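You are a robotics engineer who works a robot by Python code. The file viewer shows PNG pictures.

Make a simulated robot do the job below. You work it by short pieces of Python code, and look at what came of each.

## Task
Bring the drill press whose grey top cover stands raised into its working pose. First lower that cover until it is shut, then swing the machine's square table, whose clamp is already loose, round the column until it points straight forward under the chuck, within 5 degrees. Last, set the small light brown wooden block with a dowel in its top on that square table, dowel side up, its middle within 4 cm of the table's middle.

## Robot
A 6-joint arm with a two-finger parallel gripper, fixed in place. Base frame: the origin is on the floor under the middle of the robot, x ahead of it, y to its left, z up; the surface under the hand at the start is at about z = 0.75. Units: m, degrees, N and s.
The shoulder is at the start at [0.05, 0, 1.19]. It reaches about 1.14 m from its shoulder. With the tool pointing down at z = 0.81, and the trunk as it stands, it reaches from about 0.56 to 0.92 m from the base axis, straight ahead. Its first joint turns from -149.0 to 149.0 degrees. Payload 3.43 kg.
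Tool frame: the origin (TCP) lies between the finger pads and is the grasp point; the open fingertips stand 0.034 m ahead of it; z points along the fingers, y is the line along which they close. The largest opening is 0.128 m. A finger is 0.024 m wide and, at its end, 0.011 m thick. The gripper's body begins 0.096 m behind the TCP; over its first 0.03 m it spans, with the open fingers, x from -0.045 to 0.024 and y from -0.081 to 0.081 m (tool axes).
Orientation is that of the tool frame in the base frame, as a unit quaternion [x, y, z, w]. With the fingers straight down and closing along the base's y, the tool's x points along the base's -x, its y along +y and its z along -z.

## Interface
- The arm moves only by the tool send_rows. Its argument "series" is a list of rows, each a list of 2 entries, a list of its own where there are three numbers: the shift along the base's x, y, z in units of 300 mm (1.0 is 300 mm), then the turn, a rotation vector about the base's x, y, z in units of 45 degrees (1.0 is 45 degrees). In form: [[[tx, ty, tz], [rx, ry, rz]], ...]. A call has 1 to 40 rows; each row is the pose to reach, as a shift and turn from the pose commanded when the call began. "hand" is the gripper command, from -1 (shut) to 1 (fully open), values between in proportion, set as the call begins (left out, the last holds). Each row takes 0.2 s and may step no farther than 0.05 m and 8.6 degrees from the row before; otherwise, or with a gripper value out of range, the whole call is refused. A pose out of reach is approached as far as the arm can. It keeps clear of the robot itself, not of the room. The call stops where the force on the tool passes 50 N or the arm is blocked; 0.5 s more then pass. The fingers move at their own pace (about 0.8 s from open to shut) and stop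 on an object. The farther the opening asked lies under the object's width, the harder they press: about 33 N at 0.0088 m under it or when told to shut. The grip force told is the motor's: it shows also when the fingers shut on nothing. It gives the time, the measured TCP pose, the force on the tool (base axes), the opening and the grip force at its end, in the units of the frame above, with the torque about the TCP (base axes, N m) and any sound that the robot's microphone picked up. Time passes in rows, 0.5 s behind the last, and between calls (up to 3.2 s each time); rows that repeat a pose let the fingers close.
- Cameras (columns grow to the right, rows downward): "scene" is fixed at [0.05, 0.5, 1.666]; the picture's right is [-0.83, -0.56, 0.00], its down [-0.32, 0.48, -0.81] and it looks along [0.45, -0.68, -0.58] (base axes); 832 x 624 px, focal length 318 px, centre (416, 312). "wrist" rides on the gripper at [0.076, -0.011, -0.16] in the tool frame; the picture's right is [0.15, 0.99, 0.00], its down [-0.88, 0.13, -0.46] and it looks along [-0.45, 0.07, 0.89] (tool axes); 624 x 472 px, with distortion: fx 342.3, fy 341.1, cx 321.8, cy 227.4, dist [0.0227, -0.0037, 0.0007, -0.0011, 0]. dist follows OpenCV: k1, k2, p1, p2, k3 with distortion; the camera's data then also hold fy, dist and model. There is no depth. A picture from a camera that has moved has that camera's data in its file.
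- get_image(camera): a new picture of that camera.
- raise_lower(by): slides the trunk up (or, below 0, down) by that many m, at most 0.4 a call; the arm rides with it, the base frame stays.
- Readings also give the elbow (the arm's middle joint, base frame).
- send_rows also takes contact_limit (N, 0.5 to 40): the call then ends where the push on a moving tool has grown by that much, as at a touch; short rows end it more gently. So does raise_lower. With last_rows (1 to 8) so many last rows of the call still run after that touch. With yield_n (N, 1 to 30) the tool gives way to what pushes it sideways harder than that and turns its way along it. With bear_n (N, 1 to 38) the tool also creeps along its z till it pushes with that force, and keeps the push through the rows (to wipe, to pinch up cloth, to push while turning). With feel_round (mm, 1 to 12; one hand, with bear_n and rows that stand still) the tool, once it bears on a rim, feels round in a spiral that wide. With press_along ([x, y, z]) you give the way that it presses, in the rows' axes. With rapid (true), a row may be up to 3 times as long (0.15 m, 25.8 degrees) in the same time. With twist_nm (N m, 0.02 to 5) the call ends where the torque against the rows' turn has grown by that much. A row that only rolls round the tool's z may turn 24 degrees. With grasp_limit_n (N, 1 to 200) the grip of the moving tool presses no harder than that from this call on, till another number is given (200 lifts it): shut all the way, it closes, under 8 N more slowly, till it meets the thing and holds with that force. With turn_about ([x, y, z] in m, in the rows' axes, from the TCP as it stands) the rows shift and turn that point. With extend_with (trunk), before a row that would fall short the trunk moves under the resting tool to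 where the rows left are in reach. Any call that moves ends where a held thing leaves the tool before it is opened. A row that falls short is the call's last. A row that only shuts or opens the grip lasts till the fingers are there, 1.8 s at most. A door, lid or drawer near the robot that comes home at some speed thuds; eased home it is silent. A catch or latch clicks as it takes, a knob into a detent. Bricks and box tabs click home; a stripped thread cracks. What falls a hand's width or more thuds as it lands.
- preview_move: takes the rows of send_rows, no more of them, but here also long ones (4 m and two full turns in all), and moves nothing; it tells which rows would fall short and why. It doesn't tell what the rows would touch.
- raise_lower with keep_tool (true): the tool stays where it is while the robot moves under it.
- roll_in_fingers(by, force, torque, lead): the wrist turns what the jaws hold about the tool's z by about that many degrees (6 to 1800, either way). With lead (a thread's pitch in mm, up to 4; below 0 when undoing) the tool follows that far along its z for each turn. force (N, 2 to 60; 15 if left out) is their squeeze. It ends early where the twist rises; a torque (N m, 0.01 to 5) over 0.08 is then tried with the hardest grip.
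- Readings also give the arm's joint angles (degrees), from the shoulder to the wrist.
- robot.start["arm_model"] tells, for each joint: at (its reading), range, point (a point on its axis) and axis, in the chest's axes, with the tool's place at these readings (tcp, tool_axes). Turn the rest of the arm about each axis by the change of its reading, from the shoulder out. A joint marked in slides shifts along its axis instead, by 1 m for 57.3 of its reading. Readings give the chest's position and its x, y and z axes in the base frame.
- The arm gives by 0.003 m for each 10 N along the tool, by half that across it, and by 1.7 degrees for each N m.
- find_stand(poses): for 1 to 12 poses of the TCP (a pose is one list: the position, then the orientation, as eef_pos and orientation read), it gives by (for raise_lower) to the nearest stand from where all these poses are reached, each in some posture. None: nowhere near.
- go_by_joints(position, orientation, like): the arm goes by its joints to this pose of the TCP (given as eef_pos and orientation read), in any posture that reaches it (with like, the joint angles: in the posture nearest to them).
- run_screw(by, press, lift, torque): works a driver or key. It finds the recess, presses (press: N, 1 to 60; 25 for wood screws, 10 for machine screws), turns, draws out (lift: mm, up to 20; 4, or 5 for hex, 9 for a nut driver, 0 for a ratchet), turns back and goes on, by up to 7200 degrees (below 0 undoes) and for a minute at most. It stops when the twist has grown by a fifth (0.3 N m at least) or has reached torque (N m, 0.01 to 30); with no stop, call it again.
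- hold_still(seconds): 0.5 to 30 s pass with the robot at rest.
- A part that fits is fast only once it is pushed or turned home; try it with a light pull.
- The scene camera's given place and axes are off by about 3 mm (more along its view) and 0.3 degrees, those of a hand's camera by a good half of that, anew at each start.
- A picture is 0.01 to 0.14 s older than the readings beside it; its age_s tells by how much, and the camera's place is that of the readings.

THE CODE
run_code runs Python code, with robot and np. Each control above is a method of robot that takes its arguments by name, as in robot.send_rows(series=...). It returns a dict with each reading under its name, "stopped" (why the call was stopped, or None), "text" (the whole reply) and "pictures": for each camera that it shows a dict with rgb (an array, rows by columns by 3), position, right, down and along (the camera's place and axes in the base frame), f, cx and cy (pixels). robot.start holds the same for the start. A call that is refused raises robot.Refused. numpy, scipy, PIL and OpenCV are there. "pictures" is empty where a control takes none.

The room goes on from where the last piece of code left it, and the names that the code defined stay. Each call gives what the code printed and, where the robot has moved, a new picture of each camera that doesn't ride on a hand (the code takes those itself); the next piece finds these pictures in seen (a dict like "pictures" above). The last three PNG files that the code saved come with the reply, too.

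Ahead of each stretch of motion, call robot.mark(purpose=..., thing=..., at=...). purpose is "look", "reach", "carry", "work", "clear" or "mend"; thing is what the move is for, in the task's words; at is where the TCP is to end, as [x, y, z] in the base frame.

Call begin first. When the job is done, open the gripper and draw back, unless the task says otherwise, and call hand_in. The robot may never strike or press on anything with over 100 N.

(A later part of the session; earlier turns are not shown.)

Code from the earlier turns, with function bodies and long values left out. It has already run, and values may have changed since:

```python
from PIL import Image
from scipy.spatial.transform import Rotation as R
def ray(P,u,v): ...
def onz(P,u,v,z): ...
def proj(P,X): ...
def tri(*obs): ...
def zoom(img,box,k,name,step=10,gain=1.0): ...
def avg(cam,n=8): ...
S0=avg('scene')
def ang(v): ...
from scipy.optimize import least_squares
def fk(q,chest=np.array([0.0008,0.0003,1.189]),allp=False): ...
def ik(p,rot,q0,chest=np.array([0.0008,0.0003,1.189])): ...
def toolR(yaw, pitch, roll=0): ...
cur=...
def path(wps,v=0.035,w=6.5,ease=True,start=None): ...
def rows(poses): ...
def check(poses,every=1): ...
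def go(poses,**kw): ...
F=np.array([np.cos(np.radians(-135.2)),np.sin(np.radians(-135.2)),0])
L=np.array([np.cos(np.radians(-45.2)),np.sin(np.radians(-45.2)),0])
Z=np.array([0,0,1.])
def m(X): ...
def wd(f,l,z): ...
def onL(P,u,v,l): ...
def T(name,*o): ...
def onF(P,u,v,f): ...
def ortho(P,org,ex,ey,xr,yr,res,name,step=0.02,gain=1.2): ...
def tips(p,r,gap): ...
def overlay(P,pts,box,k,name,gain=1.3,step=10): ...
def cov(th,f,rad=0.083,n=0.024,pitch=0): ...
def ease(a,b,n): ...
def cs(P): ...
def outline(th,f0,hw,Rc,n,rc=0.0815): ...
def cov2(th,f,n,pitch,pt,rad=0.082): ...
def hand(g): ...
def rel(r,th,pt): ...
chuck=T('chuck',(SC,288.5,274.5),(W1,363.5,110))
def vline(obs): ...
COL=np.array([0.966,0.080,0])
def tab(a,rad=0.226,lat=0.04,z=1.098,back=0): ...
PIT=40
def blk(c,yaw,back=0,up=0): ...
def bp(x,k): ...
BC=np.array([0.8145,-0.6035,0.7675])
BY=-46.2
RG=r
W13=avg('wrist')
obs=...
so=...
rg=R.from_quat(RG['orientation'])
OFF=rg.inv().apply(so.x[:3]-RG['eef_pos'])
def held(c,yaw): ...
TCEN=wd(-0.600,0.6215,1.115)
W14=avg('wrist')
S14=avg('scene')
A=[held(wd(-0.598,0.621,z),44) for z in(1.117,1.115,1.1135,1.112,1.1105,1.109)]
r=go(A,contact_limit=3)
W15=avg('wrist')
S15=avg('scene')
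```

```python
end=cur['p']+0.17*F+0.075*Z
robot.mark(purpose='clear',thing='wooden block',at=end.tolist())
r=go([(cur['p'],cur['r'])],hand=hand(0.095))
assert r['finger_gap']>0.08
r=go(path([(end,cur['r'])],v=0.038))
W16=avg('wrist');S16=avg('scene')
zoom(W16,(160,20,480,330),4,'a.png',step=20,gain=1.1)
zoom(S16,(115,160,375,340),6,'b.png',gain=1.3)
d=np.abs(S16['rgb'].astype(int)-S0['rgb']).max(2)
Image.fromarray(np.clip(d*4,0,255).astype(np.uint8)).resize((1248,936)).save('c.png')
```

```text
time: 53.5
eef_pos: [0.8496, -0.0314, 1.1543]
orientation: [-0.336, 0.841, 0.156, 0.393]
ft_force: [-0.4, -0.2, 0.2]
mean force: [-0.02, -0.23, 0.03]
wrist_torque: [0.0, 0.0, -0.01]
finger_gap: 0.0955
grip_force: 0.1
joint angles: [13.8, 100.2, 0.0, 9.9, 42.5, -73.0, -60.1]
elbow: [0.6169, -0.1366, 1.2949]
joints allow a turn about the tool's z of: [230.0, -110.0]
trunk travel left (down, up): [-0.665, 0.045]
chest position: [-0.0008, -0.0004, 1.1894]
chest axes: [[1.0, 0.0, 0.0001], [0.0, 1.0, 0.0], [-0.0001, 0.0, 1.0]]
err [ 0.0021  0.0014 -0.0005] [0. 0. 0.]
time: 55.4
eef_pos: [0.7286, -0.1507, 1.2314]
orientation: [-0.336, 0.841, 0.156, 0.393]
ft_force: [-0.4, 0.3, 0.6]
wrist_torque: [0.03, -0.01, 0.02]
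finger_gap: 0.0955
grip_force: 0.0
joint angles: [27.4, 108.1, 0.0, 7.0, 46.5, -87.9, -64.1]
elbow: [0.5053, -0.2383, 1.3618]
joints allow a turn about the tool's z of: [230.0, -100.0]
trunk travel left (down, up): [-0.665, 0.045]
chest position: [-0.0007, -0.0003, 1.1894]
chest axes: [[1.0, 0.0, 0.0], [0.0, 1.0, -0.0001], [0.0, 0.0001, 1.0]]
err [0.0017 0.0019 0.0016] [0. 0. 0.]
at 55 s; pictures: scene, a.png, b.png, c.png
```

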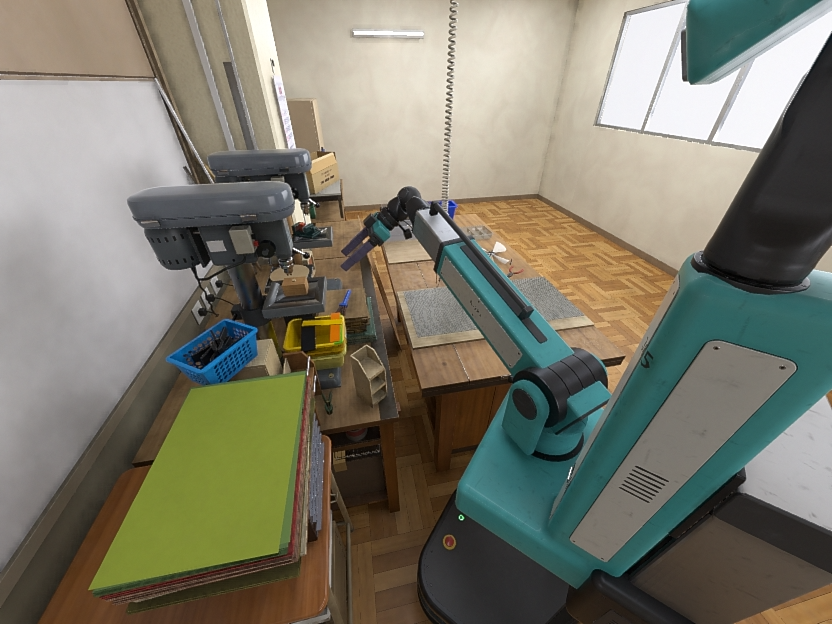

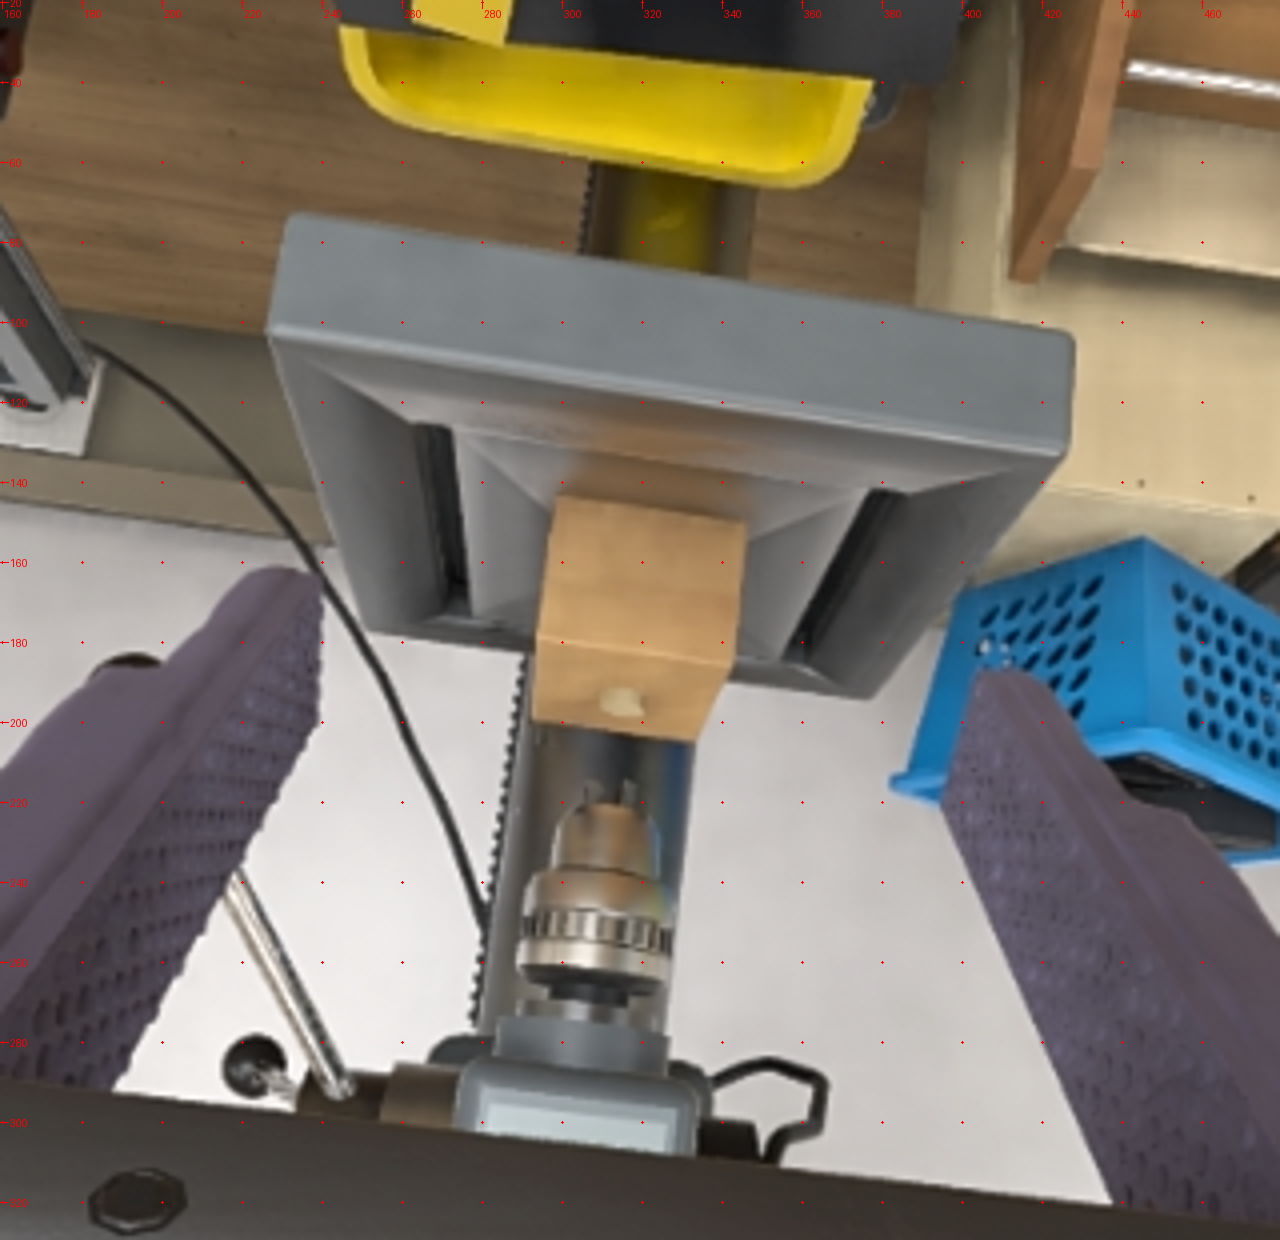

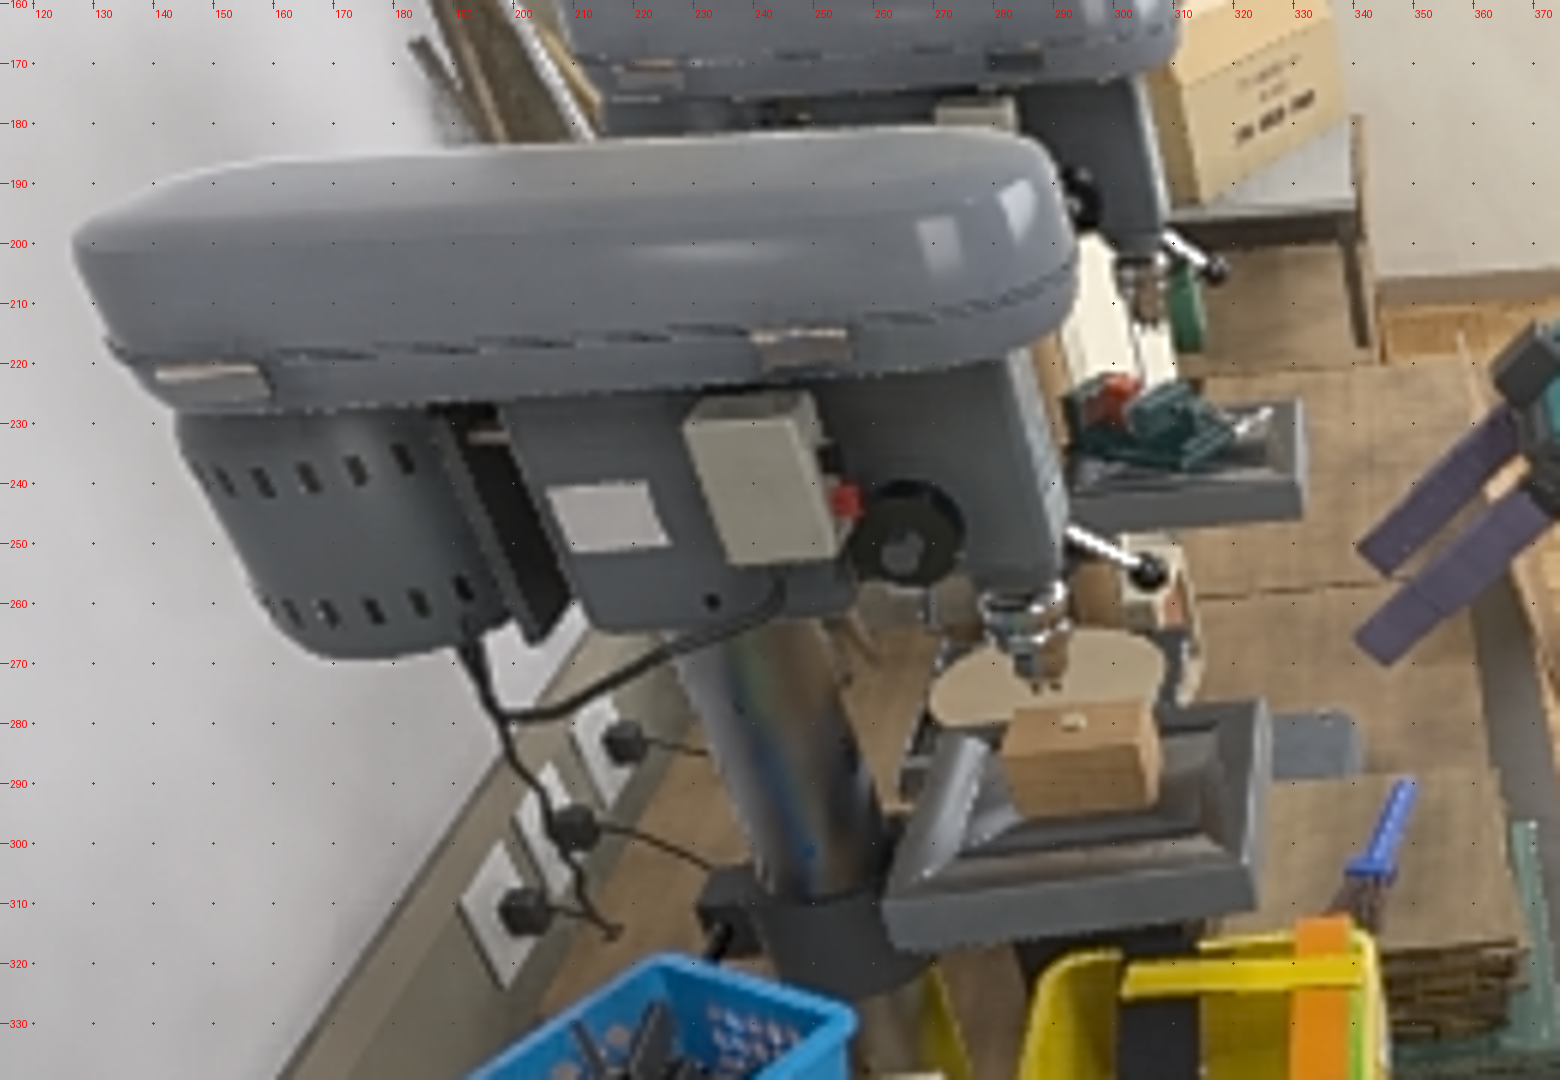

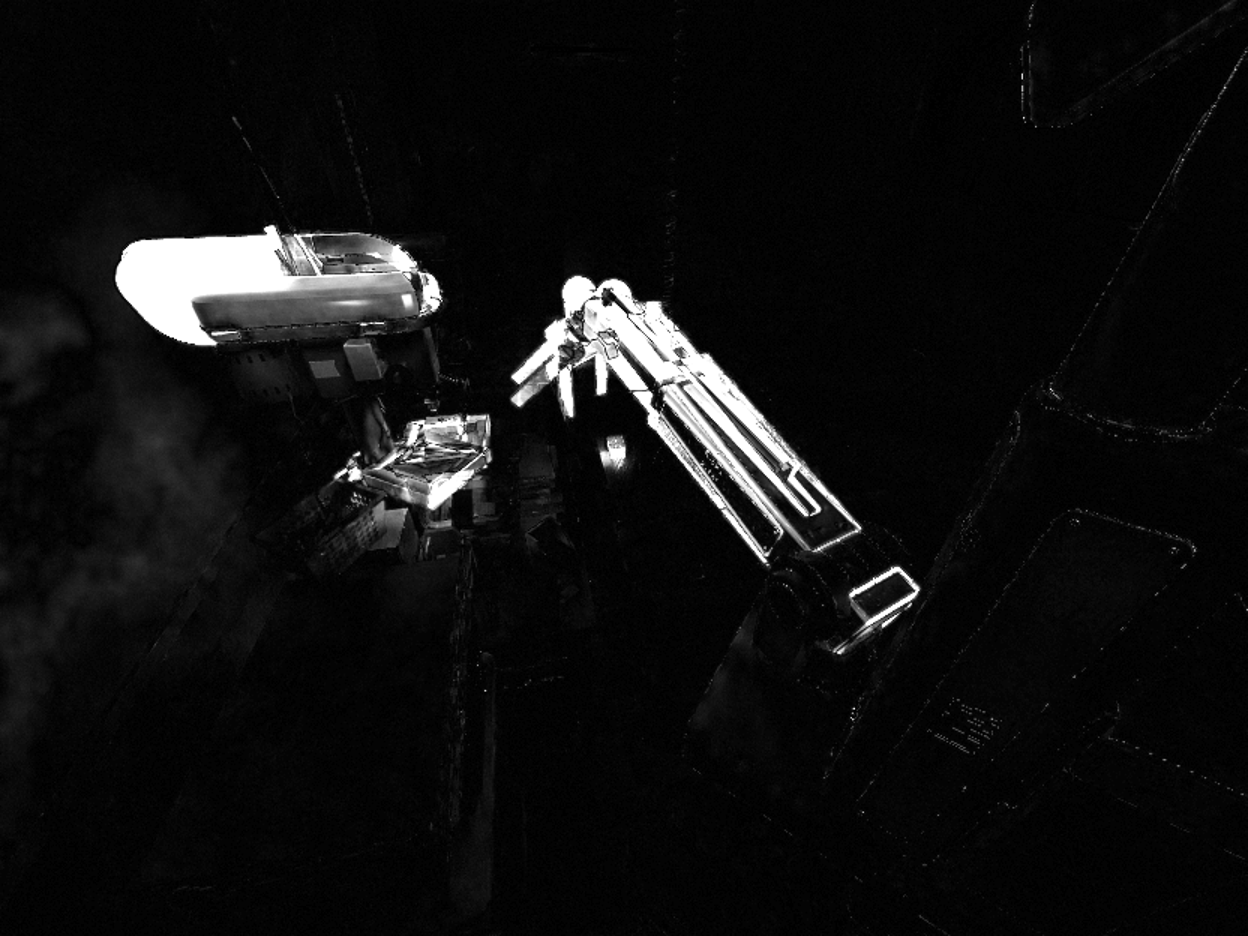

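```python
c4=np.array([onz(W16,*p,1.1145) for p in[(226,103),(427,133),(377,194),(251,177)]]);cen=c4.mean(0)
dw=T('dowel',(W16,315,195.5),(cs(S16),293.5,279.3))
print('table centre',cen,'dir by centre',ang(cen-COL),'by edges',ang(c4[0]+c4[1]-c4[2]-c4[3]),'chuck dir',ang(chuck-COL),'block offset',np.linalg.norm((dw-cen)[:2]))
```

```text
dowel [ 0.8629 -0.0204  1.1584] m [-0.5979  0.6225  1.1584] [0.0008, 0.0008]
table centre [ 0.8627 -0.0195  1.1145] dir by centre -136.08040102562336 by edges -136.11236833742717 chuck dir -135.71022484126095 block offset 0.0009500785249946466
at 55 s; pictures: none, as the robot has not moved
```

Request:
hand_in()

```text
Handed in.
```

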